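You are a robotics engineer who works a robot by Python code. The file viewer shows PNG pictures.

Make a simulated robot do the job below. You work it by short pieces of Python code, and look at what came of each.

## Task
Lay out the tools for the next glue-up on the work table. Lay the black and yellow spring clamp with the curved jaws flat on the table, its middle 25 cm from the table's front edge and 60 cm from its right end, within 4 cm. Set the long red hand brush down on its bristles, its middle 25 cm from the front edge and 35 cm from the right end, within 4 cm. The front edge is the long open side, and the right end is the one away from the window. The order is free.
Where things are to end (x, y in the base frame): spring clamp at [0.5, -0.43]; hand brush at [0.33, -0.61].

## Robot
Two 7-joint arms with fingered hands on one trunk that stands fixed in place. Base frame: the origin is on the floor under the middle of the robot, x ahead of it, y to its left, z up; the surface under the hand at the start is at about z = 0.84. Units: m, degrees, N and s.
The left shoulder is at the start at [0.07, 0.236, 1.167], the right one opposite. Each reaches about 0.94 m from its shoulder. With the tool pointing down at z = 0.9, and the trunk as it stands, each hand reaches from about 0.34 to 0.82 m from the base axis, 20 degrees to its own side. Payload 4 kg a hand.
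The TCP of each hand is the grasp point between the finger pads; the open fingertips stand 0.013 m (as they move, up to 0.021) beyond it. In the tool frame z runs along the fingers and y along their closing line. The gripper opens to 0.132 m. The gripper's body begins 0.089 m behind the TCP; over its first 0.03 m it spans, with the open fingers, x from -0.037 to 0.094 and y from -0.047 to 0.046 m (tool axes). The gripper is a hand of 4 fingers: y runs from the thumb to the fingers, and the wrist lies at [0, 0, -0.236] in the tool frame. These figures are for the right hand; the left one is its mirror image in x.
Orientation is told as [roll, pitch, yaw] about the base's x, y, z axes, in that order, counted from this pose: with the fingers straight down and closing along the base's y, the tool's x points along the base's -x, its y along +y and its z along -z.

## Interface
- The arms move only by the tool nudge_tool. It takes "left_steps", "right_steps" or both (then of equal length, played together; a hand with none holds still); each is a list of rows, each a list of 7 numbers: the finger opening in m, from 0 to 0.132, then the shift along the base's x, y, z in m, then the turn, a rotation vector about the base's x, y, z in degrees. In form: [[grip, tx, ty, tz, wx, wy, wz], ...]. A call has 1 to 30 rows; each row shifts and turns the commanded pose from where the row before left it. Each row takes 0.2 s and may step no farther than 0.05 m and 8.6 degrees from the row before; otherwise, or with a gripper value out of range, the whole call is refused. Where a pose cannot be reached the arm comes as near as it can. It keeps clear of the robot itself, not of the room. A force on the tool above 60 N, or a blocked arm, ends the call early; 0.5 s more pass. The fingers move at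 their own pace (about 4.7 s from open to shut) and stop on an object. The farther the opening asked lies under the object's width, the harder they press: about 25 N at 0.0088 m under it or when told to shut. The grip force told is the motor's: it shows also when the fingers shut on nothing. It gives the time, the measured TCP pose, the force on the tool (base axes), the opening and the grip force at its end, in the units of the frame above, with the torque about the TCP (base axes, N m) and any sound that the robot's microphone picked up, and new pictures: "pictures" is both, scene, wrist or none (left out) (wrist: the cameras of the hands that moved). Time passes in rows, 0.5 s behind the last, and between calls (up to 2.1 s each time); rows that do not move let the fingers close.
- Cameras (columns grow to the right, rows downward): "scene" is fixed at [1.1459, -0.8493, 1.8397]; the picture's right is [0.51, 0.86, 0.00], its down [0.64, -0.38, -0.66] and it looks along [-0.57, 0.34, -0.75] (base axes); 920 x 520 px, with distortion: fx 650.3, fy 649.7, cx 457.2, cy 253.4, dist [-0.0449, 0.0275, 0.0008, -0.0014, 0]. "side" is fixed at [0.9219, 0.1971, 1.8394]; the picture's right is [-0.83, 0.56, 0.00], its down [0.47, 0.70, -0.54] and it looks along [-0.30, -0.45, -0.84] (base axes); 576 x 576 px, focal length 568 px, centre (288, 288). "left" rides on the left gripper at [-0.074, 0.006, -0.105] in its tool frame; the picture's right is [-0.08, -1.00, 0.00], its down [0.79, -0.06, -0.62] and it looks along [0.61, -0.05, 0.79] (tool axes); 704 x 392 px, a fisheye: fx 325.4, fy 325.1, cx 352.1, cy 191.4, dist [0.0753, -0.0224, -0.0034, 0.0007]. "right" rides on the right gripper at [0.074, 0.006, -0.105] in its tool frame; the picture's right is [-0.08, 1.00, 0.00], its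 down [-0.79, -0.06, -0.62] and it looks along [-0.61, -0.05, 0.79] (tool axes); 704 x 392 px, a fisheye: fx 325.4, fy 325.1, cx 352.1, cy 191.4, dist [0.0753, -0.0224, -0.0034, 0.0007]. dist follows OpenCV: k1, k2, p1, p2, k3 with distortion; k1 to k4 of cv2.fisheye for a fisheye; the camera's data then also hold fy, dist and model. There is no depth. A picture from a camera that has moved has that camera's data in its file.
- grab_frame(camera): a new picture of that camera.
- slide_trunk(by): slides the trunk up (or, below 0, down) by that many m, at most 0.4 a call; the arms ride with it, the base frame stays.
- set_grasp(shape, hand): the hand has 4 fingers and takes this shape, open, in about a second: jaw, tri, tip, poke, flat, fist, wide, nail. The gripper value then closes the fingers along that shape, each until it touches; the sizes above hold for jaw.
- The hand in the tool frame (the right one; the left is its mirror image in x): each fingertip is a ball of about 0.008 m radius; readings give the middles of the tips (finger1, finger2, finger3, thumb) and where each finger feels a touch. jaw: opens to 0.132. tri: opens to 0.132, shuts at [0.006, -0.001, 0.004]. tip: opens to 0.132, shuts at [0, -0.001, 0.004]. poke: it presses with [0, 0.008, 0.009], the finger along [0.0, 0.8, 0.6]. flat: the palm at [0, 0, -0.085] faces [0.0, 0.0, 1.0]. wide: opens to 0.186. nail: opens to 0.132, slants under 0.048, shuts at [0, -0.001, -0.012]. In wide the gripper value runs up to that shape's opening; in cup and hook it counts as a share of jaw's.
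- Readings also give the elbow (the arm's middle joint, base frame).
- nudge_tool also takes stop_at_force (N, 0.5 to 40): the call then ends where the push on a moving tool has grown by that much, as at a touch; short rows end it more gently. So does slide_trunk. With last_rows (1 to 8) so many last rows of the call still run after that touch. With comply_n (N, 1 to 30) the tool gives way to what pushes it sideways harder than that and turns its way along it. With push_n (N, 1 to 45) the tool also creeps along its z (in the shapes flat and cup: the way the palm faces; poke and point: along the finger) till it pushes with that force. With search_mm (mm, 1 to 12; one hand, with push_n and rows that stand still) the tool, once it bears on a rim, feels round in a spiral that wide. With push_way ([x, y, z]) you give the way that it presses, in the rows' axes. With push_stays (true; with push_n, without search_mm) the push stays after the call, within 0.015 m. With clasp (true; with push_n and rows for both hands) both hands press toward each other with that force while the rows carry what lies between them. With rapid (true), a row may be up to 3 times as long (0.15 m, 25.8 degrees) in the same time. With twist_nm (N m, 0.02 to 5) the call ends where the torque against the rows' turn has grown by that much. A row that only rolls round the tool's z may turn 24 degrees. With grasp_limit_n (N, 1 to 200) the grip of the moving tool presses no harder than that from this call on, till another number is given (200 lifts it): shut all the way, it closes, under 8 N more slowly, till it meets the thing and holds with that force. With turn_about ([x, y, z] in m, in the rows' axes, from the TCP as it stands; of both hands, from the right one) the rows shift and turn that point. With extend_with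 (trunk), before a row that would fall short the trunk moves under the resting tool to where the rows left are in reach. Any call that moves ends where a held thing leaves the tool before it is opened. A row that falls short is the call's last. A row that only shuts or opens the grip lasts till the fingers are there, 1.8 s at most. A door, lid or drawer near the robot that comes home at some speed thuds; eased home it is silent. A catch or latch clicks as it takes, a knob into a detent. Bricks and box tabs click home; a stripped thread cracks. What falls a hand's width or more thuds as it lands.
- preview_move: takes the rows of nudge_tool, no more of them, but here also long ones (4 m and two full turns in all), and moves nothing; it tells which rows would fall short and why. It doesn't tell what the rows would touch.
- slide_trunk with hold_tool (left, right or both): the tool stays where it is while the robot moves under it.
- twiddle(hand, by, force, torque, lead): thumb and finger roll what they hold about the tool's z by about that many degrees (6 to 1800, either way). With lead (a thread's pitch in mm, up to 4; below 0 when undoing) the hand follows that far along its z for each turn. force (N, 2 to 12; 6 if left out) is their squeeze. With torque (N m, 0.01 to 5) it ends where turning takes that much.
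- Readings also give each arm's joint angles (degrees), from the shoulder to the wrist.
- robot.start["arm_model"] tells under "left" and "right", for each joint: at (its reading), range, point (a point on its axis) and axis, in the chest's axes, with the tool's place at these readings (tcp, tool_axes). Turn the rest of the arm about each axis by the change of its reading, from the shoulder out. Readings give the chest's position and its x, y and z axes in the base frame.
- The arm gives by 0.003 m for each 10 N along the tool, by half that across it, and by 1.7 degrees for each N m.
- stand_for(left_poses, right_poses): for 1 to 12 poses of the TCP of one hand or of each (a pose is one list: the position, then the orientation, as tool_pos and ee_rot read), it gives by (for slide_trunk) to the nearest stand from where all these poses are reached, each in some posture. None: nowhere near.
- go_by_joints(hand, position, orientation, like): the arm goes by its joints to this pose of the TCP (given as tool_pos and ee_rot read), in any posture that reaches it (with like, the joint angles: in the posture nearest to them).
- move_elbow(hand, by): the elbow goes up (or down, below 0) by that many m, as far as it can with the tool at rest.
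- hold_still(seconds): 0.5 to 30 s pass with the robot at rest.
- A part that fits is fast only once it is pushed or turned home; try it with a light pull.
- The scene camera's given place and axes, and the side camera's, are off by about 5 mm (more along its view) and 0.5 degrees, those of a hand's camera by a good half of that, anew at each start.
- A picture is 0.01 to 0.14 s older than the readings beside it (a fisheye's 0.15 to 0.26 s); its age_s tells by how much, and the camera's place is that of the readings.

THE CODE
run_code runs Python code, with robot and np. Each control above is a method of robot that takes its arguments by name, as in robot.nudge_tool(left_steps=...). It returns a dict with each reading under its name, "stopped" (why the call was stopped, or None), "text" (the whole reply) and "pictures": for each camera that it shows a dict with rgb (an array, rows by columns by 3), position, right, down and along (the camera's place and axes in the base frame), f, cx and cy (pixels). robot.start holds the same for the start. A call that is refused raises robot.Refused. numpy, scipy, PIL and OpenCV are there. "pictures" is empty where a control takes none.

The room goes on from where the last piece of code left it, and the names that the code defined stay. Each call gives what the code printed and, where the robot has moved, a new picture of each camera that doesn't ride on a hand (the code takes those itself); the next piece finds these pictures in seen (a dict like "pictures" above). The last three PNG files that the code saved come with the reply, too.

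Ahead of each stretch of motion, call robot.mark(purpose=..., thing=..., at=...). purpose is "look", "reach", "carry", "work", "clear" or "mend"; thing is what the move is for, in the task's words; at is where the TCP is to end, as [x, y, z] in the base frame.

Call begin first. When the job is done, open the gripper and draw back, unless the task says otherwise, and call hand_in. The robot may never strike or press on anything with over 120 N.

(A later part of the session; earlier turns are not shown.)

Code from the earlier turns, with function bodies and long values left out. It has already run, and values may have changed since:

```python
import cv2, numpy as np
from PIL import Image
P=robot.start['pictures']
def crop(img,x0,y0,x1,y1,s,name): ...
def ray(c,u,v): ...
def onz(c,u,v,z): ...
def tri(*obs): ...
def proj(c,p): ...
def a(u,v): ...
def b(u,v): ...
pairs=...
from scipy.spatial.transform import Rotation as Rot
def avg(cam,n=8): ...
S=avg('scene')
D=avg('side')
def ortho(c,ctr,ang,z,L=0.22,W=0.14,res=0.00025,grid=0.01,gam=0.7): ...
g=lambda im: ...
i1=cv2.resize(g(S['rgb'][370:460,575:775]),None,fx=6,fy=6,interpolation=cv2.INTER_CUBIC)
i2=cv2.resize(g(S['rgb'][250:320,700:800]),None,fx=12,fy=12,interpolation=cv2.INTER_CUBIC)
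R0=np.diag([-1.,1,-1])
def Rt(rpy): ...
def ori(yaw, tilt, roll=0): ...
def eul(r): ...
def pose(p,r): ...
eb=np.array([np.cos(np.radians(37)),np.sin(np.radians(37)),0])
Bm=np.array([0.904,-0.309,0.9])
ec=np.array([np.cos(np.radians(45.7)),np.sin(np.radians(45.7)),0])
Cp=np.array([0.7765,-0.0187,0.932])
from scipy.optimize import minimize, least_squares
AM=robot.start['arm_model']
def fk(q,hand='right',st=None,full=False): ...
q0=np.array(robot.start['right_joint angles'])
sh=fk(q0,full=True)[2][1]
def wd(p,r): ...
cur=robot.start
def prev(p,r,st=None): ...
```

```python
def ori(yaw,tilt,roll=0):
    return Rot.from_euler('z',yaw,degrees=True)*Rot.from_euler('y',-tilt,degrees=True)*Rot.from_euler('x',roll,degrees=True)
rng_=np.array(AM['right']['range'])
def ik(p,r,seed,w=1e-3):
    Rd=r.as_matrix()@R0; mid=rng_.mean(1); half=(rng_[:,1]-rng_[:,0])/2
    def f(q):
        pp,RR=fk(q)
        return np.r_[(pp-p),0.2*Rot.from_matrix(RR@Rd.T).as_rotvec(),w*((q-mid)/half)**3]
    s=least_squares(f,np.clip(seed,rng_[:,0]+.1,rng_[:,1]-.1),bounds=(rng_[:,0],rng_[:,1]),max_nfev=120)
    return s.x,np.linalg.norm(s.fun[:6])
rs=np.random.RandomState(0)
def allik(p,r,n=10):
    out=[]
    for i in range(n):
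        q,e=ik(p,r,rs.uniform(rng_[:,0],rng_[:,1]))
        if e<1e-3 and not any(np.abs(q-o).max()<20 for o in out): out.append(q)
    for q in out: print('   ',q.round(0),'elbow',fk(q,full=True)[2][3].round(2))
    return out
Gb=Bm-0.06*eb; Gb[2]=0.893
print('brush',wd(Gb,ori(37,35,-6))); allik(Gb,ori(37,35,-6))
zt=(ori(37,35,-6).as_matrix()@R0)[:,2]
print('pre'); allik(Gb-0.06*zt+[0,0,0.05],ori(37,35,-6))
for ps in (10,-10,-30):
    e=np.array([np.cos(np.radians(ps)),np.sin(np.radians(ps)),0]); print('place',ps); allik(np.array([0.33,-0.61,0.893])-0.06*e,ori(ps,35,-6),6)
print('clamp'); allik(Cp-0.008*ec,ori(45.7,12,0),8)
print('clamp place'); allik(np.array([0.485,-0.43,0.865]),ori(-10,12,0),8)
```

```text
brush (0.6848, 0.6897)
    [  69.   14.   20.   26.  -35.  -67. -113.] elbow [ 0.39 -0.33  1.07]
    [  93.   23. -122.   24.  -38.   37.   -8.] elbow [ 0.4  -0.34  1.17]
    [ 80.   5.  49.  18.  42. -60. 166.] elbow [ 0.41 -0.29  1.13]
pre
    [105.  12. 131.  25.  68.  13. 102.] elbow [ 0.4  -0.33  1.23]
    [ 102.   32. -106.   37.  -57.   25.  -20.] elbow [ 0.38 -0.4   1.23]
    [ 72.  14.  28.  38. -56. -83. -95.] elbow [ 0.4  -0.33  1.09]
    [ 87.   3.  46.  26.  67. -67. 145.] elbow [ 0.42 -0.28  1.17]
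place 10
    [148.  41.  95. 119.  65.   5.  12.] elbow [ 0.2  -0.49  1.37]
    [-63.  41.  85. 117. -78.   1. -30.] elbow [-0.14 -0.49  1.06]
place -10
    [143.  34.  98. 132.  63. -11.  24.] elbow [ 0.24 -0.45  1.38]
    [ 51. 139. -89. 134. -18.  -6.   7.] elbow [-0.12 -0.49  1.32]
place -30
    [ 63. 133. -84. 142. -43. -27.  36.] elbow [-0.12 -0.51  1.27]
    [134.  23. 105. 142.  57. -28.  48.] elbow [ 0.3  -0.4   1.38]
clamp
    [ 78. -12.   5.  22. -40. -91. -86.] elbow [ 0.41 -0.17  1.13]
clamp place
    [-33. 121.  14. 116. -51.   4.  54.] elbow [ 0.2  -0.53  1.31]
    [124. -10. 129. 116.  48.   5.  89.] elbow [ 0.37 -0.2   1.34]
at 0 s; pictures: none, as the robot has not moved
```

```python
m_=AM['right']; AX=np.array(m_['axis']);AX/=np.linalg.norm(AX,axis=1)[:,None];PT=np.array(m_['point']);AT=np.array(m_['at'])
KS=[np.array([[0,-a[2],a[1]],[a[2],0,-a[0]],[-a[1],a[0],0]]) for a in AX];K2=[k@k for k in KS]
C0=np.array(robot.start['chest axes']).T;c0=np.array(robot.start['chest position'])
def fkj(q):
    R=C0.copy();t=c0.copy();A=[];Pn=[]
    for i in range(7):
        A.append(R@AX[i]);Pn.append(R@PT[i]+t)
        th=np.radians(q[i]-AT[i]);Ri=np.eye(3)+np.sin(th)*KS[i]+(1-np.cos(th))*K2[i]
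        t=R@(PT[i]-Ri@PT[i])+t;R=R@Ri
    p=R@np.array(m_['tcp'])+t;A=np.array(A);Pn=np.array(Pn)
    J=np.vstack([np.cross(A,p-Pn).T,A.T])
    return p,R@np.array(m_['tool_axes']).T,J,Pn
def ikfix(p,r,q,j,it=40):
    Rd=r.as_matrix()@R0;q=np.array(q,float);idx=[i for i in range(7) if i!=j]
    for _ in range(it):
        pp,RR,J,Pn=fkj(q);e=np.r_[p-pp,0.25*Rot.from_matrix(Rd@RR.T).as_rotvec()]
        if np.linalg.norm(e)<2e-4: return q,True
        J=J[:,idx].copy();J[3:]*=0.25
        d=np.degrees(np.linalg.solve(J.T@J+1e-5*np.eye(6),J.T@e));d*=min(1,20/np.abs(d).max())
        q[idx]+=d;q=np.clip(q,rng_[:,0],rng_[:,1])
    return q,False
def manifold(name,p,r):
    print(name)
    for j3 in range(-140,141,20):
        out=[]
        for k in range(14):
            s=rs.uniform(rng_[:,0],rng_[:,1]);s[2]=j3;s[1]=rs.uniform(-20,85);s[0]=rs.uniform(20,160)
            q,ok=ikfix(np.array(p),r,s,2)
            if ok and not any(np.abs(q-o).max()<5 for o in out): out.append(q)
        if out: print('  ',' | '.join(str(q.round(0).astype(int).tolist()) for q in sorted(out,key=lambda q:q[4])))
def ev(ps): return np.array([np.cos(np.radians(ps)),np.sin(np.radians(ps)),0])
manifold('pre',Gb-0.06*zt+[0,0,0.05],ori(37,35,-6))
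manifold('brush',Gb,ori(37,35,-6))
manifold('place',np.array([0.33,-0.61,0.893])-0.06*ev(5),ori(5,35,-6))
manifold('clamp12',Cp-0.008*ec,ori(45.7,12,0))
manifold('clamp16',Cp-0.008*ec,ori(45.7,16,0))
manifold('clamp16 up',Cp-0.03*ec+[0,0,0.06],ori(45.7,16,0))
manifold('clamp place',[0.485,-0.43,0.865],ori(5,16,0))
```

```text
pre
   [114, 32, -140, 50, -29, 37, 8]
   [107, 33, -120, 43, -47, 31, -9]
   [101, 32, -100, 34, -61, 22, -25]
   [96, 28, -80, 21, -70, 9, -40]
   [87, 25, -20, 15, -72, -41, -68]
   [81, 23, 0, 22, -70, -58, -74]
   [75, 18, 20, 32, -63, -76, -86]
   [85, 3, 40, 29, 65, -73, 149]
   [93, 5, 60, 19, 71, -53, 138]
   [97, 10, 80, 11, 72, -32, 132]
   [101, 14, 120, 15, 72, 5, 112]
   [108, 12, 140, 32, 63, 20, 94]
brush
   [98, 25, -140, 34, -19, 39, 12]
   [89, 15, -120, 7, -43, 43, -16] | [92, 22, -120, 22, -40, 37, -11]
   [69, 14, 20, 27, -35, -68, -113]
place
clamp12
   [86, -10, 0, 8, -44, -81, -81] | [70, -16, 0, 38, 5, -98, -125] | [77, -19, 0, 24, 38, -92, -156]
clamp16
   [98, -14, -140, 14, -58, 55, 3] | [105, -8, -140, 31, -48, 50, 15]
   [81, -8, 0, 16, -58, -80, -69] | [66, -17, 0, 45, 10, -98, -131]
clamp16 up
   [101, -16, -140, 7, -72, 59, -10] | [115, -3, -140, 44, -45, 50, 20]
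   [90, -7, 0, 9, -73, -79, -56] | [67, -16, 0, 54, 8, -107, -129]
   [78, -13, 20, 31, -64, -103, -68] | [93, -20, 20, 8, 73, -78, 170]
clamp place
   [134, 78, -140, 116, -66, -4, 30]
   [117, 80, -120, 116, -71, -5, 29]
   [99, 81, -100, 115, -74, -7, 28]
   [81, 81, -80, 115, -78, -8, 27]
   [64, 80, -60, 114, -81, -10, 26]
   [-25, 125, 0, 118, -37, 5, 39]
   [-46, 102, 40, 116, -66, -4, 30]
   [99, -17, 100, 114, 83, -11, 78]
   [117, -11, 120, 116, 62, -2, 73]
   [134, 3, 140, 119, 35, 5, 65]
at 0 s; pictures: none, as the robot has not moved
```

```python
Rb=ori(37,35,-6)
Pre=Gb-0.09*zt+[0,0,0.025]; print(Pre,eul(Rb))
for j3 in (-100,-115,-130,-140):
    q,ok=ikfix(Pre,Rb,[107,33,j3,43,-47,31,-9],2); print(q.round(0),ok)
    if j3 in(-115,-130):
        for s in np.linspace(0,1,11):
            p,R,J,Pn=fkj(q0+(q-q0)*s); print('   ',p.round(3),R[:,2].round(2),'elbow',Pn[3].round(2))
def manifold2(name,p,r):
    print(name)
    for j3 in range(-140,81,20):
        out=[]
        for k in range(14):
            s=rs.uniform(rng_[:,0],rng_[:,1]);s[2]=j3;s[1]=rs.uniform(50,140);s[4:]=[-40,0,0]
            q,ok=ikfix(np.array(p),r,s,2)
            if ok and not any(np.abs(q-o).max()<5 for o in out): out.append(q)
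        if out: print('  ',' | '.join(str(q.round(0).astype(int).tolist())+str(fkj(q)[3][3].round(2)) for q in sorted(out,key=lambda q:q[4])))
for ps in (20,0,-20): manifold2('place %d'%ps,np.array([0.33,-0.61,0.893])-0.06*ev(ps),ori(ps,35,-6))
# surroundings on the right: shelf and wall feet
for uv in [(222,183),(138,168),(324,52),(0,328),(130,175)]: print(uv,onz(S,*uv,0))
```

```text
[ 0.8094 -0.3685  0.9913] [ -6. -35.  37.]
[ 101.   37. -100.   44.  -60.   19.  -21.] True
[ 107.   38. -115.   49.  -50.   26.  -12.] True
    [ 0.364 -0.431  1.14 ] [ 0. -0. -1.] elbow [ 0.07 -0.47  1.43]
    [ 0.381 -0.479  1.127] [ 0.16  0.18 -0.97] elbow [ 0.04 -0.51  1.38]
    [ 0.403 -0.517  1.094] [ 0.29  0.33 -0.9 ] elbow [ 0.03 -0.55  1.32]
    [ 0.434 -0.535  1.048] [ 0.38  0.45 -0.81] elbow [ 0.04 -0.57  1.26]
    [ 0.477 -0.532  0.997] [ 0.43  0.53 -0.73] elbow [ 0.07 -0.58  1.2 ]
    [ 0.528 -0.507  0.95 ] [ 0.44  0.59 -0.68] elbow [ 0.11 -0.58  1.16]
    [ 0.584 -0.468  0.915] [ 0.42  0.62 -0.66] elbow [ 0.17 -0.57  1.14]
    [ 0.641 -0.426  0.896] [ 0.4   0.61 -0.69] elbow [ 0.23 -0.54  1.14]
    [ 0.697 -0.391  0.898] [ 0.39  0.55 -0.74] elbow [ 0.28 -0.51  1.16]
    [ 0.753 -0.372  0.927] [ 0.43  0.43 -0.8 ] elbow [ 0.33 -0.47  1.19]
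    [ 0.809 -0.368  0.991] [ 0.52  0.26 -0.81] elbow [ 0.35 -0.42  1.24]
[ 113.   37. -130.   53.  -39.   32.   -1.] True
    [ 0.364 -0.431  1.14 ] [ 0. -0. -1.] elbow [ 0.07 -0.47  1.43]
    [ 0.38  -0.478  1.121] [ 0.16  0.2  -0.97] elbow [ 0.04 -0.51  1.38]
    [ 0.401 -0.512  1.083] [ 0.28  0.37 -0.89] elbow [ 0.03 -0.55  1.31]
    [ 0.434 -0.524  1.033] [ 0.37  0.49 -0.79] elbow [ 0.04 -0.57  1.25]
    [ 0.478 -0.512  0.979] [ 0.41  0.58 -0.7 ] elbow [ 0.07 -0.58  1.2 ]
    [ 0.53  -0.48   0.932] [ 0.41  0.64 -0.65] elbow [ 0.12 -0.58  1.16]
    [ 0.585 -0.437  0.897] [ 0.39  0.67 -0.64] elbow [ 0.18 -0.57  1.14]
    [ 0.639 -0.394  0.88 ] [ 0.36  0.65 -0.67] elbow [ 0.23 -0.54  1.14]
    [ 0.694 -0.366  0.883] [ 0.36  0.57 -0.73] elbow [ 0.29 -0.51  1.17]
    [ 0.751 -0.357  0.917] [ 0.41  0.44 -0.8 ] elbow [ 0.33 -0.47  1.21]
    [ 0.809 -0.368  0.991] [ 0.52  0.26 -0.81] elbow [ 0.35 -0.42  1.26]
[ 116.   35. -140.   55.  -30.   35.    8.] True
place 20
place 0
place -20
   [14, 141, -80, 139, 8, -16, 25][ 0.01 -0.48  1.41]
(222, 183) [-1.0995 -0.6567 -0.    ]
(138, 168) [-1.3838 -0.9408 -0.    ]
(324, 52) [-1.8244  0.1148  0.    ]
(0, 328) [-0.7709 -1.5513  0.    ]
(130, 175) [-1.3551 -0.9809  0.    ]
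at 0 s; pictures: none, as the robot has not moved
```

```python
def best(p,r,dz=0,n=40,sel=None):
    out=[]
    for k in range(n):
        s=rs.uniform(rng_[:,0],rng_[:,1]);s[3]=100;s[4:]=[-40,0,0];s[2]=rs.uniform(-140,0)
        q,ok=ikfix(np.array(p)-[0,0,dz],r,s,2,25)
        if ok: out.append((float(np.minimum(q-rng_[:,0],rng_[:,1]-q).min()),q))
    res=[]
    for lo in (True,False):
        o=[x for x in out if (x[1][1]<90)==lo]
        if o:
            mg,q=max(o,key=lambda x:x[0]);res.append('%d %s'%(mg,q.round(0).astype(int).tolist()))
        else: res.append('-')
    return res
for (t,ro) in ((35,-6),(22,-15)):
  for dz in (0,0.1,0.2):
    for ps in (30,0,-30,-60):
        print(t,ro,dz,ps,best(np.array([0.33,-0.61,0.893])-0.06*ev(ps),ori(ps,t,ro),dz,30))
```

```text
35 -6 0 30 ['-', '-']
35 -6 0 0 ['-', '6 [109, 141, -95, 125, -69, -4, -16]']
35 -6 0 -30 ['-', '2 [102, 133, -96, 141, -73, -29, 33]']
35 -6 0 -60 ['-', '-']
35 -6 0.1 30 ['-', '29 [8, 118, -87, 101, 26, 26, -16]']
35 -6 0.1 0 ['-', '23 [-14, 124, -81, 120, 40, -7, 6]']
35 -6 0.1 -30 ['-', '9 [-32, 131, -61, 134, 32, -39, 39]']
35 -6 0.1 -60 ['-', '9 [3, 100, -36, 134, -73, -48, 106]']
35 -6 0.2 30 ['-', '44 [0, 103, -84, 90, 30, 22, -17]']
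35 -6 0.2 0 ['-', '35 [-29, 108, -66, 109, 41, -12, 4]']
35 -6 0.2 -30 ['-', '21 [-41, 111, -47, 122, 27, -43, 32]']
35 -6 0.2 -60 ['22 [-39, 83, -2, 122, -58, -61, 84]', '1 [-65, 122, -3, 123, -38, -50, 113]']
22 -15 0 30 ['-', '17 [89, 129, -88, 116, -64, 5, -39]']
22 -15 0 0 ['-', '12 [75, 130, -83, 131, -60, -12, 4]']
22 -15 0 -30 ['-', '6 [60, 116, -67, 138, -78, -21, 58]']
22 -15 0 -60 ['-', '-']
22 -15 0.1 30 ['-', '25 [36, 122, -90, 114, -10, 6, -29]']
22 -15 0.1 0 ['-', '18 [90, 127, -110, 126, -50, -24, -8]']
22 -15 0.1 -30 ['-', '13 [86, 111, -106, 131, -70, -38, 49]']
22 -15 0.1 -60 ['-', '17 [-30, 117, -9, 126, -63, -21, 108]']
22 -15 0.2 30 ['-', '39 [18, 107, -89, 104, 7, 1, -27]']
22 -15 0.2 0 ['-', '27 [-34, 115, -52, 116, 17, -25, 13]']
22 -15 0.2 -30 ['-', '23 [79, 102, -123, 121, -42, -44, 40]']
22 -15 0.2 -60 ['13 [92, 81, -132, 114, -70, -36, 98]', '-']
at 0 s; pictures: none, as the robot has not moved
```

```python
W=Gb-0.13*zt+[0,0,0.05]
q,ok=ikfix(W,Rb,[107,33,-118,43,-47,31,-9],2); print(W,q.round(0),ok)
L=lambda v:[round(float(x),4) for x in v]
robot.mark(purpose='reach',thing='hand brush',at=L(Gb))
def show(r,keys=('tool_pos','ee_rot','force','ft_torque','grip_width','gripper_force','fingertips','joint angles')):
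    print('stopped',r['stopped'],'t',r['time'],'chest',r['chest position'])
    for k in keys: print(' ',k,r['right_'+k])
    for k in r:
        if k not in robot.start: print(' ',k,r[k])
try:
    cur=robot.go_by_joints(hand='right',position=L(W),orientation=L(eul(Rb)),like=L(q)); print(cur['text'])
    H1=avg('right',4); Image.fromarray(H1['rgb']).resize((1408,784),Image.BICUBIC).save('a.png')
except robot.Refused as e: print('refused',e)
```

```text
[ 0.7887 -0.3789  1.0489] [ 115.   40. -118.   53.  -54.   28.  -11.] True
time: 5.7
left_tool_pos: [0.5583, -0.037, 1.1475]
left_ee_rot: [0.1, 0.2, -0.1]
left_force: [0.2, -0.7, 0.4]
left_ft_torque: [0.01, -0.01, -0.01]
left_grip_width: 0.1319
left_gripper_force: 0.2
left_shape: jaw
left_fingertips: [[-0.0231, 0.0736, 0.0052], [-0.0003, 0.0742, 0.0053], [0.0231, 0.0746, 0.005], [0.0002, -0.0758, 0.0044]]
left_joint angles: [140.3, -12.7, -129.7, 59.3, -78.2, 66.8, -119.7]
left_elbow: [0.2997, 0.1346, 1.4123]
right_tool_pos: [0.7881, -0.3794, 1.0496]
right_ee_rot: [-5.7, -34.9, 36.9]
right_force: [0.4, 1.2, 0.0]
right_ft_torque: [0.0, 0.01, 0.01]
right_grip_width: 0.132
right_gripper_force: 0.1
right_shape: jaw
right_fingertips: [[0.0234, 0.0746, 0.0052], [-0.0008, 0.0747, 0.0051], [-0.0231, 0.0753, 0.0047], [0.0, -0.0747, 0.0041]]
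right_joint angles: [114.8, 40.8, -115.5, 53.6, -56.4, 26.9, -11.7]
right_elbow: [0.3305, -0.4417, 1.2748]
trunk travel left (down, up): [-0.647, 0.293]
chest position: [0.0053, -0.0028, 1.1671]
chest axes: [[1.0, 0.0, -0.0041], [0.0, 1.0, 0.002], [0.0041, -0.002, 1.0]]
at 6 s; pictures: scene, side, a.png
```

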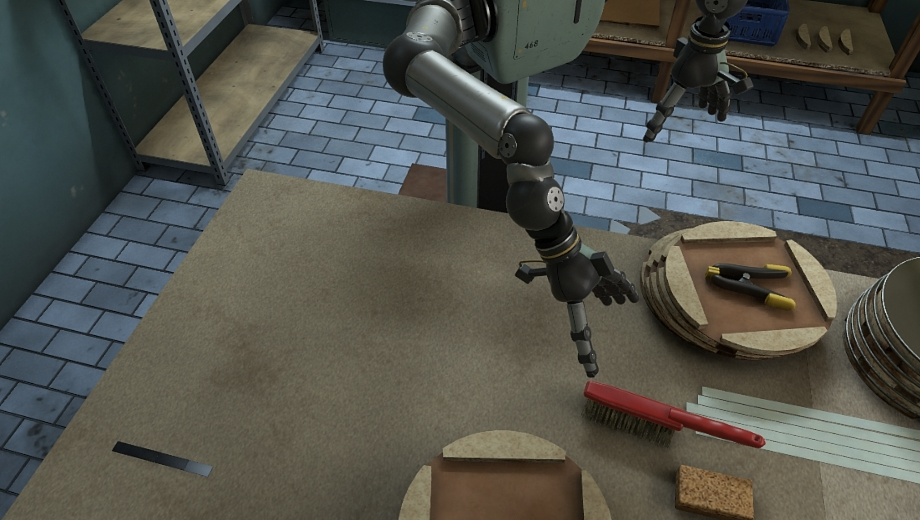

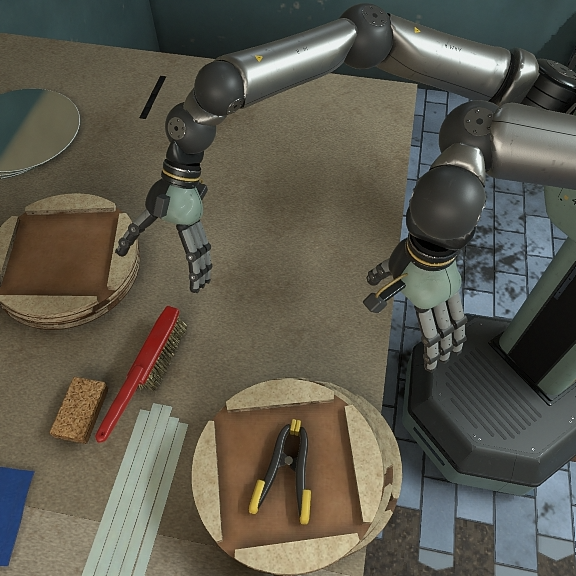

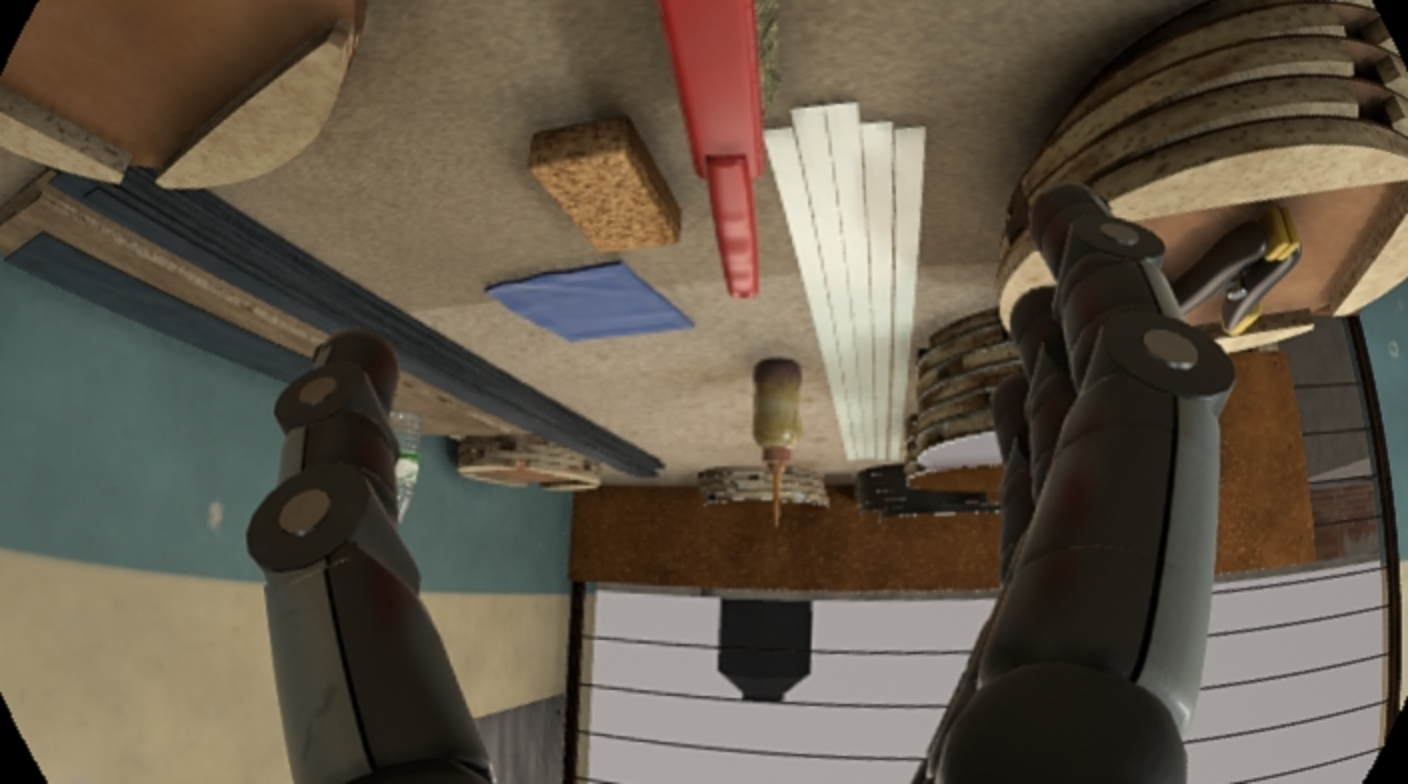

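```python
def tips(st,hand='right'):
    R=Rt(st[hand+'_ee_rot']).as_matrix()@R0
    return np.array(st[hand+'_tool_pos'])+np.array(st[hand+'_fingertips'])@R.T
def zoom(c,pts,half=40,s=8,rad=0.008,ctr=None,gam=0.6):
    pts=np.atleast_2d(pts);px=proj(c,pts);m=(px.mean(0) if ctr is None else np.array(ctr)).round().astype(int)
    pad=cv2.copyMakeBorder(c['rgb'],300,300,300,300,cv2.BORDER_CONSTANT)
    im=pad[m[1]-half+300:m[1]+half+300,m[0]-half+300:m[0]+half+300]
    im=cv2.resize((255*(im/255.)**gam).astype(np.uint8),None,fx=s,fy=s,interpolation=cv2.INTER_CUBIC)
    for p,u in zip(pts,px):
        r=rad*c['f']/np.linalg.norm(p-c['position'])*s
        cv2.circle(im,tuple(int(round(x)) for x in (u-m+half+.5)*s-.5),max(1,int(r)),(255,255,0),1)
    return im
S1=avg('scene');D1=avg('side');T=tips(cur);TL=tips(cur,'left')
Image.fromarray(np.vstack([np.hstack([zoom(S1,T[:3],25),zoom(S1,T[3],25),zoom(S1,TL[3],25)]),np.hstack([zoom(D1,T[:3],25),zoom(D1,T[3],25),zoom(D1,TL[:3],25)])])).save('a.png')
F={k:tri(a(*p),b(*q))[0] for k,(p,q) in pairs.items()}
im=cv2.resize(g(H1['rgb']),None,fx=2,fy=2,interpolation=cv2.INTER_CUBIC)
for k,p in F.items():
    u=proj(H1,p)[0];cv2.circle(im,tuple(int(round(x)) for x in (u+.5)*2-.5),3,(0,255,0),-1)
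for p in T:
    u=proj(H1,p)[0];cv2.circle(im,tuple(int(round(x)) for x in (u+.5)*2-.5),int(2*0.008*H1['f']/np.linalg.norm(p-H1['position'])),(255,255,0),1)
Image.fromarray(im).save('b.png')
print(prev(Gb,Rb))
```

```text
every row is in reach
right fingertips at the last pose, as now bent (base frame): [[0.804, -0.293, 0.868], [0.819, -0.282, 0.882], [0.834, -0.27, 0.895], [0.9, -0.406, 0.896]]
at 6 s; pictures: scene, side, a.png, b.png
```

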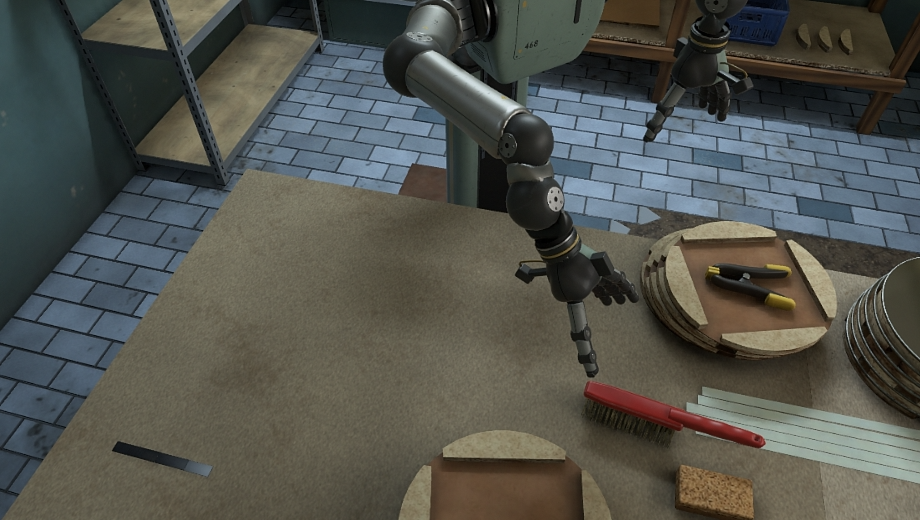

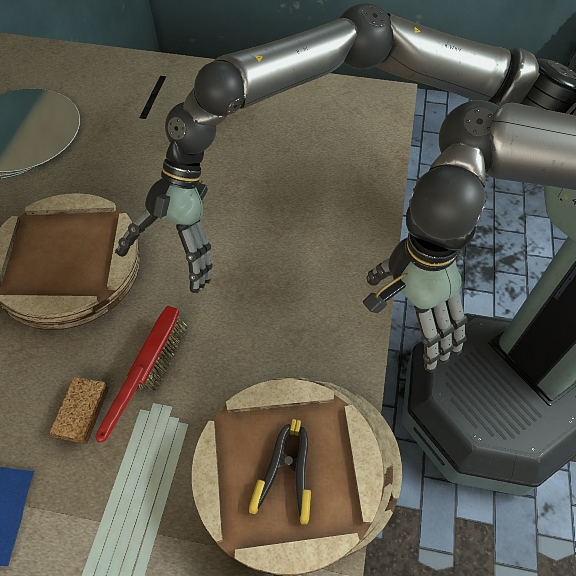

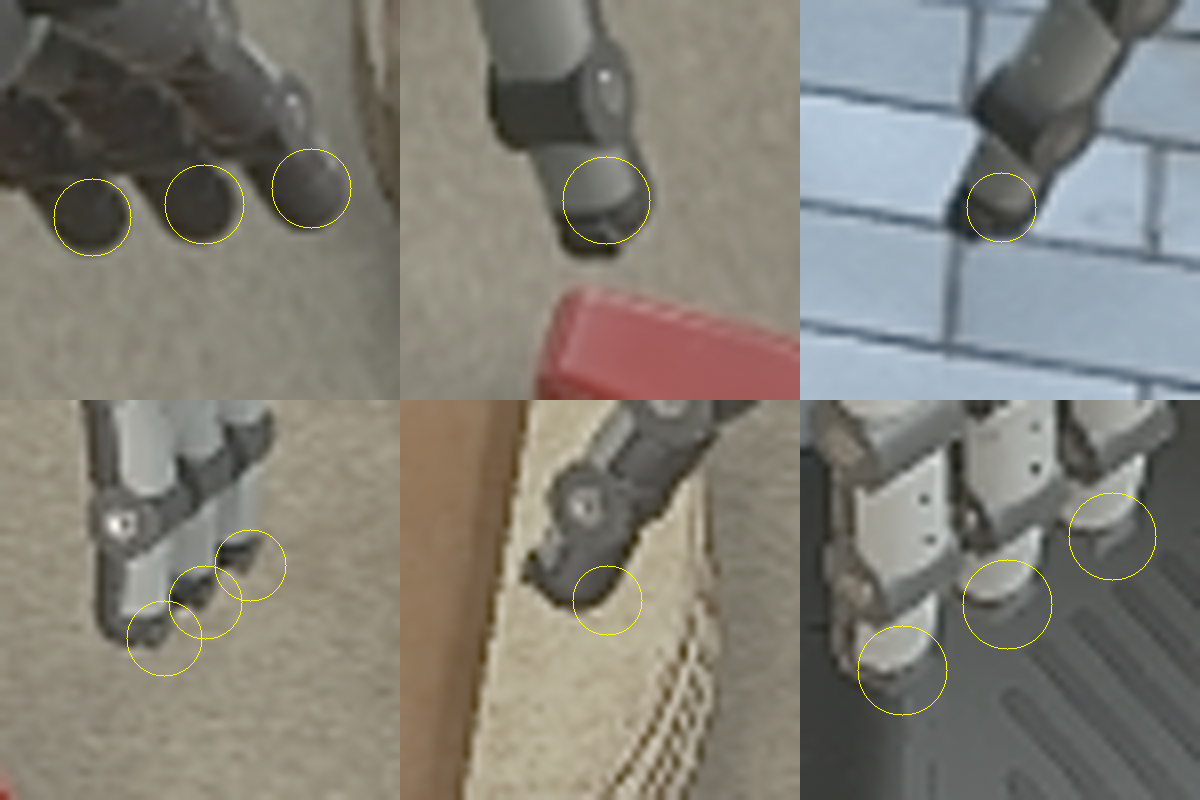

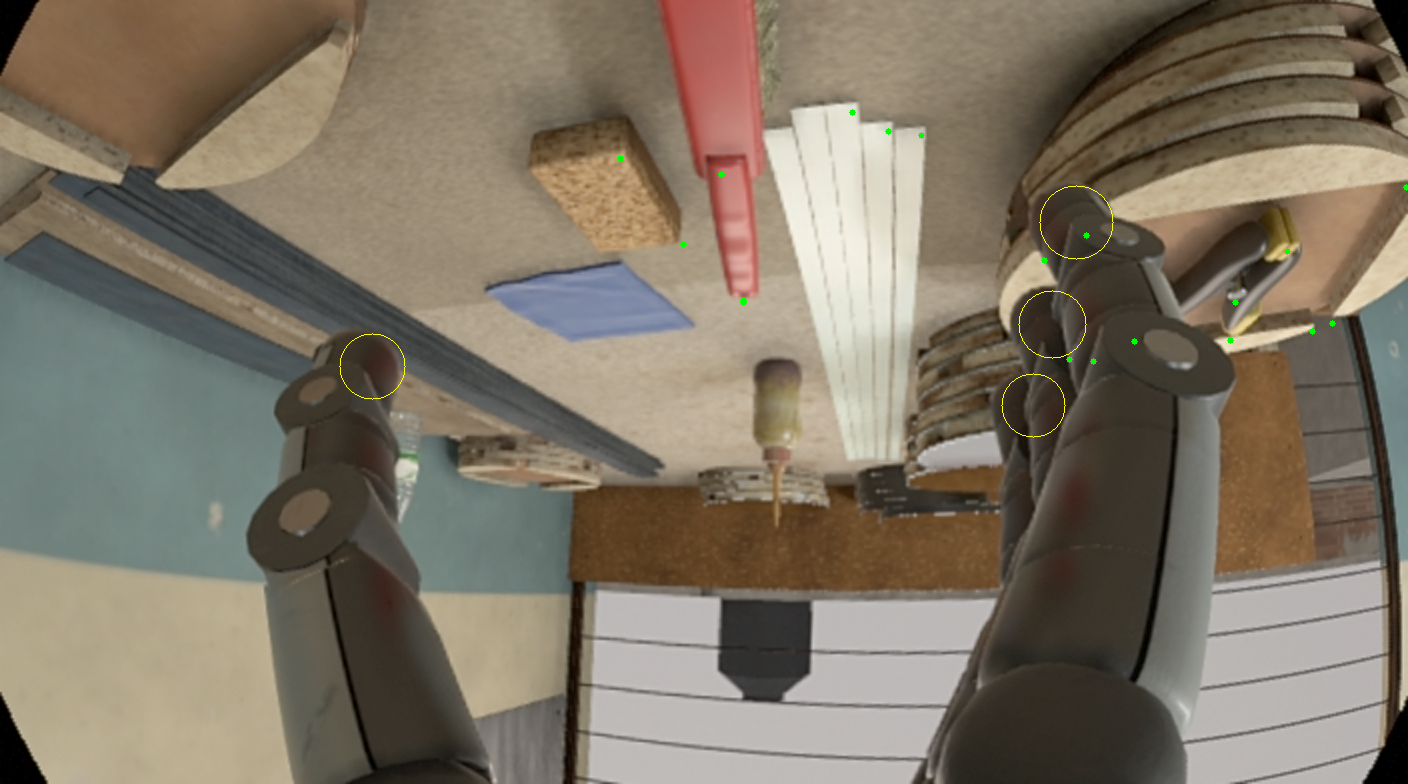

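```python
def adj(c,x):
    # x: shift and rotation in the camera's own axes
    B=np.array([c['right'],c['down'],c['along']]).T; B2=B@Rot.from_rotvec(x[3:]).as_matrix()
    d=dict(c); d['position']=c['position']+B@x[:3]; d['right'],d['down'],d['along']=B2.T; return d
h=lambda u,v:((u+.5)/2-.5,(v+.5)/2-.5)
known=[]
for p,dd in zip(list(T)+[TL[3]],[(-3,-3),(-7,-1),(-7,1),(-10,8),(-14,-4)]): known.append((0,S,p,proj(S,p)[0]+np.array(dd)/8,0.8))
for p,dd in zip(list(T)+list(TL[:3]),[(-26,-28)]*3+[(-30,-27)]+[(-16,-24)]*3): known.append((1,D,p,proj(D,p)[0]+np.array(dd)/8,1.0))
for p,dd in zip(T,[(-9,-3),(-8,-3),(-8,-1),(-7,-3)]): known.append((2,H1,p,proj(H1,p)[0]+np.array(dd)/2,1.5))
obs=[]
for k,(p,q) in pairs.items():
    if 'end' in k or k=='seg top corner A': continue
    obs.append((0,S,k,a(*p)[1:],0.7));obs.append((1,D,k,b(*q)[1:],0.7))
for k,uv in {'strip c1':(926,127),'strip c2':(892,122),'strip c3':(858,102),'cork c1':(626,152),'clamp pivot':(1238,295),'brush handle start':(727,166),'brush handle tip':(744,297),'seg top corner A2':(1313,325)}.items(): obs.append((2,H1,k,h(*uv),1.2))
H0=P['right'];h0=lambda u,v:((u+.5)/1.5-.5,(v-588+.5)/1.5-.5)
def solve():
    names=sorted({o[2] for o in obs})
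    sig=np.array([.005,.005,.008,.009,.009,.009]*2+[.003,.003,.003,.005,.005,.005])
    def f(x):
        X=x[:18].reshape(3,6);Pp=dict(zip(names,x[18:].reshape(-1,3)));r=[x[:18]/sig]
        for i,c,p,uv,s in known: r.append((proj(adj(c,X[i]),p)[0]-uv)/s)
        for i,c,k,uv,s in obs: r.append((proj(adj(c,X[i]),Pp[k])[0]-uv)/s)
        return np.concatenate(r)
    s=least_squares(f,np.r_[np.zeros(18),np.concatenate([F[k] for k in names])],loss='soft_l1',x_scale=0.005)
    print('rms',np.sqrt((s.fun**2).mean()))
    return s.x[:18].reshape(3,6),dict(zip(names,s.x[18:].reshape(-1,3)))
X,F2=solve();print(X)
for k in F2: print(k,F2[k],F2[k]-F[k])
```

```text
rms 0.6697303523602962
[[ 0.0019  0.0016  0.0052  0.0021  0.001   0.0022]
 [ 0.0003 -0.0016  0.004  -0.0075  0.0044  0.0022]
 [ 0.0017  0.0006 -0.0001  0.0007  0.0019 -0.0016]]
brush handle start [ 0.8987 -0.307   0.9094] [-0.002   0.0046 -0.0051]
brush handle tip [ 1.0138 -0.2207  0.9113] [-0.0016  0.0038 -0.0046]
brush head c1 (low x) [ 0.7833 -0.3788  0.8983] [-0.0027  0.0053 -0.0066]
brush head c2 [ 0.7965 -0.3964  0.8993] [-0.0029  0.0052 -0.0066]
brush hole [ 1.0028 -0.2272  0.9145] [-0.002   0.0041 -0.0053]
clamp jaw tip [ 0.7281 -0.0613  0.935 ] [-0.0014  0.005  -0.0047]
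clamp pivot [ 0.7748 -0.0138  0.9356] [-0.0018  0.005  -0.0052]
cork c1 [ 0.9641 -0.3336  0.8699] [-0.0018  0.0045 -0.0051]
cork c2 [ 1.0388 -0.2542  0.8653] [-0.0019  0.0042 -0.0058]
seg bottom c [ 0.8407 -0.1399  0.9259] [-0.0016  0.0046 -0.005 ]
seg bottom c2 [0.9223 0.0259 0.9248] [-0.001   0.0041 -0.0044]
seg left c [ 0.6521 -0.0589  0.9245] [-0.0015  0.0054 -0.0048]
seg left c2 [ 0.8115 -0.144   0.9243] [-0.0017  0.0048 -0.005 ]
seg right c [0.7495 0.1311 0.926 ] [-0.0009  0.0048 -0.0043]
seg right c2 [0.9124 0.0472 0.9254] [-0.0009  0.0041 -0.0044]
seg top corner A2 [0.7329 0.1227 0.9287] [ 0.0002  0.0047 -0.0026]
strip c1 [ 0.8745 -0.1889  0.8456] [-0.0022  0.0051 -0.0064]
strip c2 [ 0.8828 -0.2081  0.8465] [-0.0021  0.0049 -0.0066]
strip c3 [ 0.8826 -0.2348  0.846 ] [-0.0024  0.0051 -0.0071]
at 6 s; pictures: none, as the robot has not moved
```

```python
from scipy.special import comb
def bez(ctrl,n,ease=True):
    ctrl=np.array(ctrl,float);k=len(ctrl)-1;u=np.linspace(0,1,400)
    B=sum(comb(k,i)*(u**i*(1-u)**(k-i))[:,None]*ctrl[i] for i in range(k+1))
    s=np.r_[0,np.cumsum(np.linalg.norm(np.diff(B,axis=0),axis=1))];s=s/s[-1] if s[-1]>0 else u
    t=np.linspace(0,1,n+1); t=0.35*t+0.65*(3*t**2-2*t**3) if ease else t
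    return np.stack([np.interp(t,s,B[:,i]) for i in range(3)],1),t
def rows(st,ctrl,r1,n,grip,hand='right',turn=(0,1),ease=True):
    pts,t=bez([st[hand+'_tool_pos']]+list(ctrl),n,ease)
    w=np.zeros(3) if r1 is None else (r1*Rt(st[hand+'_ee_rot']).inv()).as_rotvec(degrees=True)
    tt=np.clip((t-turn[0])/(turn[1]-turn[0]),0,1)
    gs=np.broadcast_to(grip,(n,))
    return [[float(gs[i]),*map(float,pts[i+1]-pts[i]),*map(float,w*(tt[i+1]-tt[i]))] for i in range(n)]
Bm=np.array([0.902,-0.304,0.893]); Gb=Bm-0.058*eb; Gb[2]=0.889
rw=rows(cur,[Gb-0.07*zt,Gb],Rb,13,0.058)
t=robot.preview_move(right_steps=rw)['text'];print(t)
if t.startswith('every row'):
    robot.mark(purpose='reach',thing='hand brush',at=L(Gb))
    cur=robot.nudge_tool(right_steps=rw); show(cur); print(tips(cur))
    H2=adj(avg('right',4),X[2]);S2=adj(avg('scene'),X[0]);D2=adj(avg('side'),X[1])
    Image.fromarray(g(H2['rgb'])).resize((1408,784),Image.BICUBIC).save('a.png')
    Image.fromarray(np.hstack([zoom(S2,tips(cur),50,6),zoom(D2,tips(cur),50,6)])).save('b.png')
```

```text
every row is in reach
right fingertips at the last pose, as now bent (base frame): [[0.803, -0.287, 0.864], [0.818, -0.276, 0.878], [0.833, -0.264, 0.891], [0.9, -0.4, 0.892]]
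stopped None t 9.5 chest [0.0057, -0.0026, 1.1671]
  tool_pos [0.8569, -0.3395, 0.8878]
  ee_rot [-6.2, -34.9, 37.3]
  force [-0.3, -0.9, -0.3]
  ft_torque [-0.02, 0.03, 0.01]
  grip_width 0.0575
  gripper_force 0.0
  fingertips [[0.0231, 0.0369, 0.0052], [-0.0003, 0.0365, 0.0049], [-0.022, 0.0359, 0.005], [-0.0003, -0.0392, 0.004]]
  joint angles [93.3, 24.5, -116.8, 28.3, -40.7, 31.3, -11.4]
  right joints allow a turn about the tool's z of [190.0, -190.0]
[[ 0.8241 -0.3191  0.8671]
 [ 0.8394 -0.3079  0.8807]
 [ 0.854  -0.2975  0.8931]
 [ 0.8809 -0.3708  0.8882]]
at 9 s; pictures: scene, side, a.png, b.png
```

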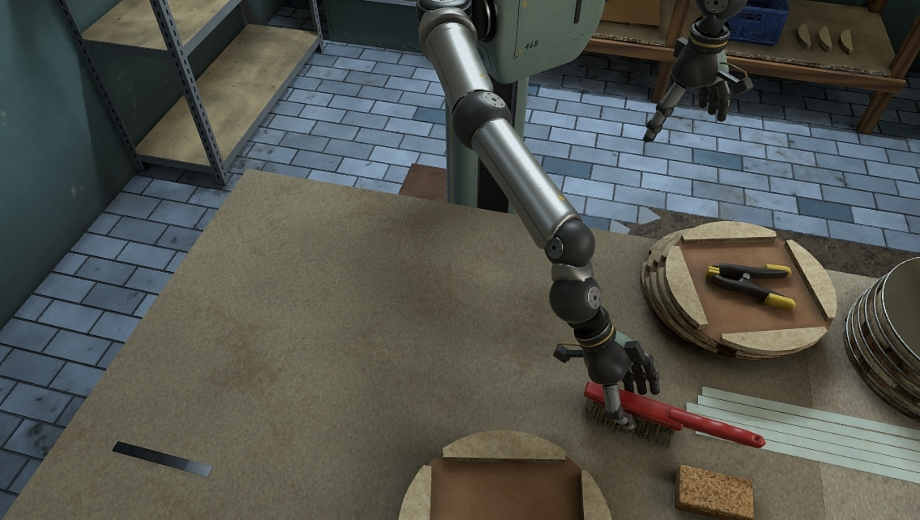

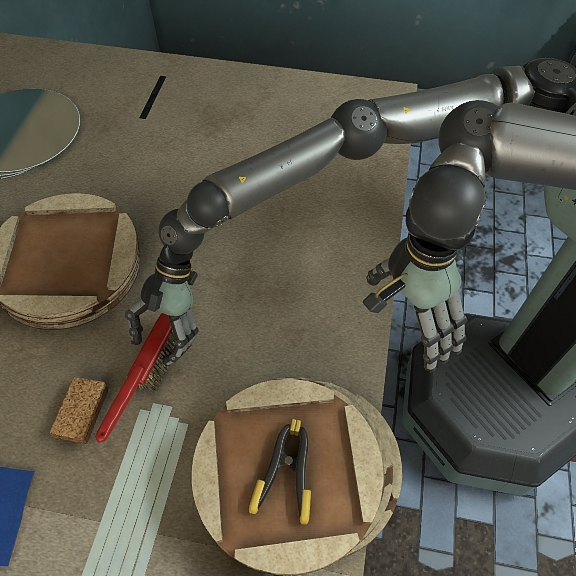

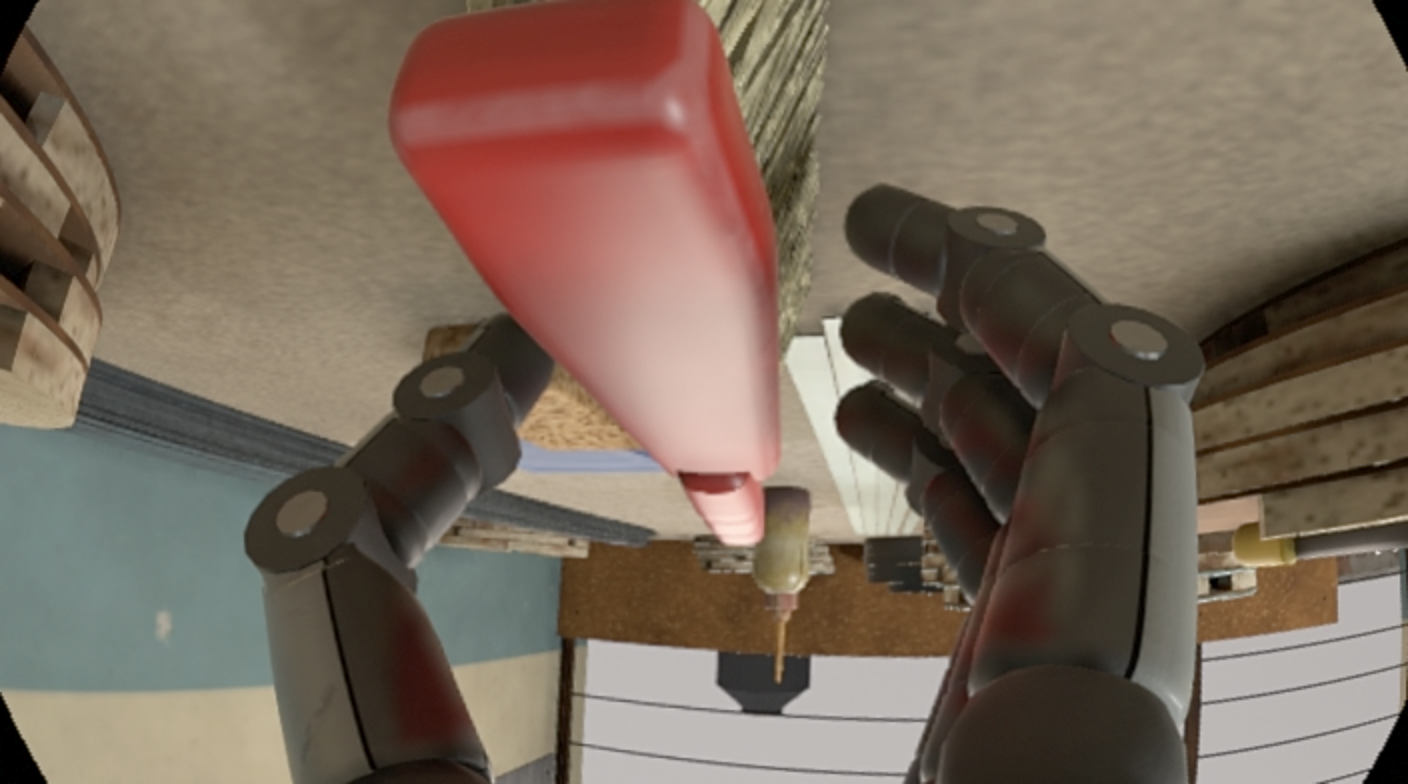

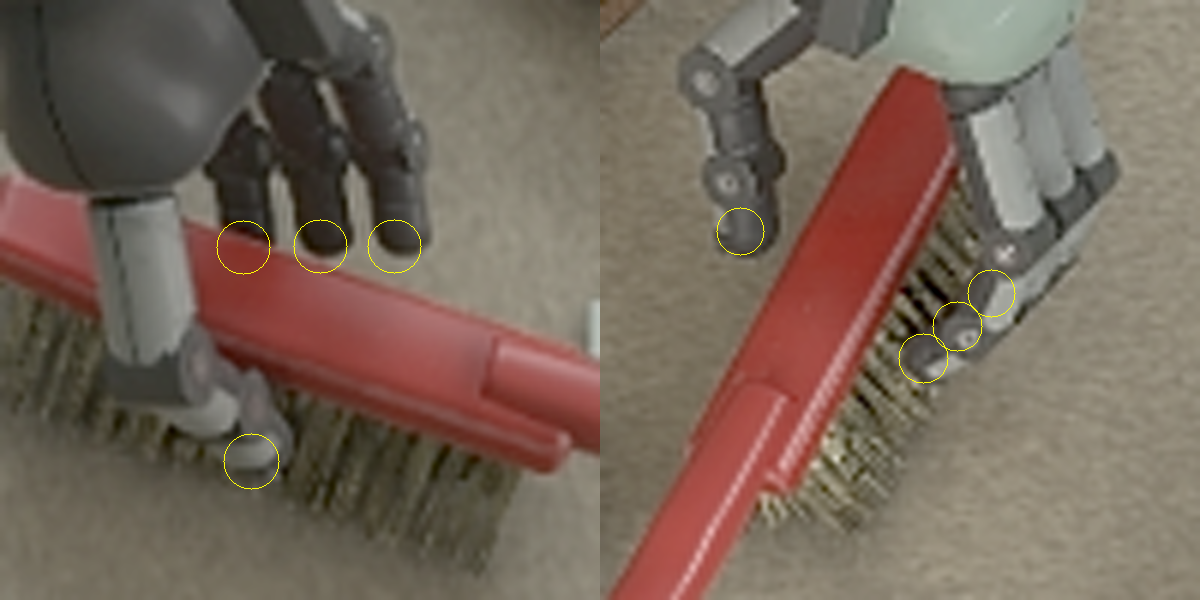

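```python
def brush_lines(M,R,top=0.007,bot=-0.007):
    out=[]
    for z in (top,bot):
        pl=np.array([[-.14,.012,z],[-.11,.016,z],[.018,.016,z],[.018,-.016,z],[-.11,-.016,z],[-.14,-.012,z],[-.14,.012,z]])
        out.append(np.vstack([np.linspace(p,q,12) for p,q in zip(pl[:-1],pl[1:])]))
    out.append(np.linspace([-.005,0,.016],[.126,0,.0215],12))
    z=-0.049;pl=np.array([[-.135,.017,z],[.012,.017,z],[.012,-.017,z],[-.135,-.017,z],[-.135,.017,z]]);out.append(np.vstack([np.linspace(p,q,12) for p,q in zip(pl[:-1],pl[1:])]))
    return [M+R.apply(o) for o in out]
def over(c,lines,s=2,box=None):
    x0,y0,x1,y1=box or (0,0,c['rgb'].shape[1],c['rgb'].shape[0])
    im=cv2.resize(g(c['rgb'][y0:y1,x0:x1]),None,fx=s,fy=s,interpolation=cv2.INTER_CUBIC)
    for i,l in enumerate(lines):
        cv2.polylines(im,[((proj(c,l)-[x0,y0]+.5)*s-.5).round().astype(np.int32)],False,[(0,255,0),(0,200,255),(255,255,0),(255,0,255)][i%4],1)
    return im
RB0=Rot.from_euler('z',37,degrees=True)
ln=brush_lines(Bm,RB0)
Image.fromarray(over(H2,ln)).save('a.png')
Image.fromarray(np.hstack([over(adj(S,X[0]),ln,5,(570,340,780,490)),over(adj(D,X[1]),ln,5,(90,300,200,450))])).save('b.png')
print(RB0.inv().apply(tips(cur)-Bm))
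```

```text
[[-0.0713  0.0348 -0.0259]
 [-0.0523  0.0346 -0.0123]
 [-0.0345  0.0341  0.0001]
 [-0.0571 -0.0406 -0.0048]]
at 9 s; pictures: a.png, b.png
```

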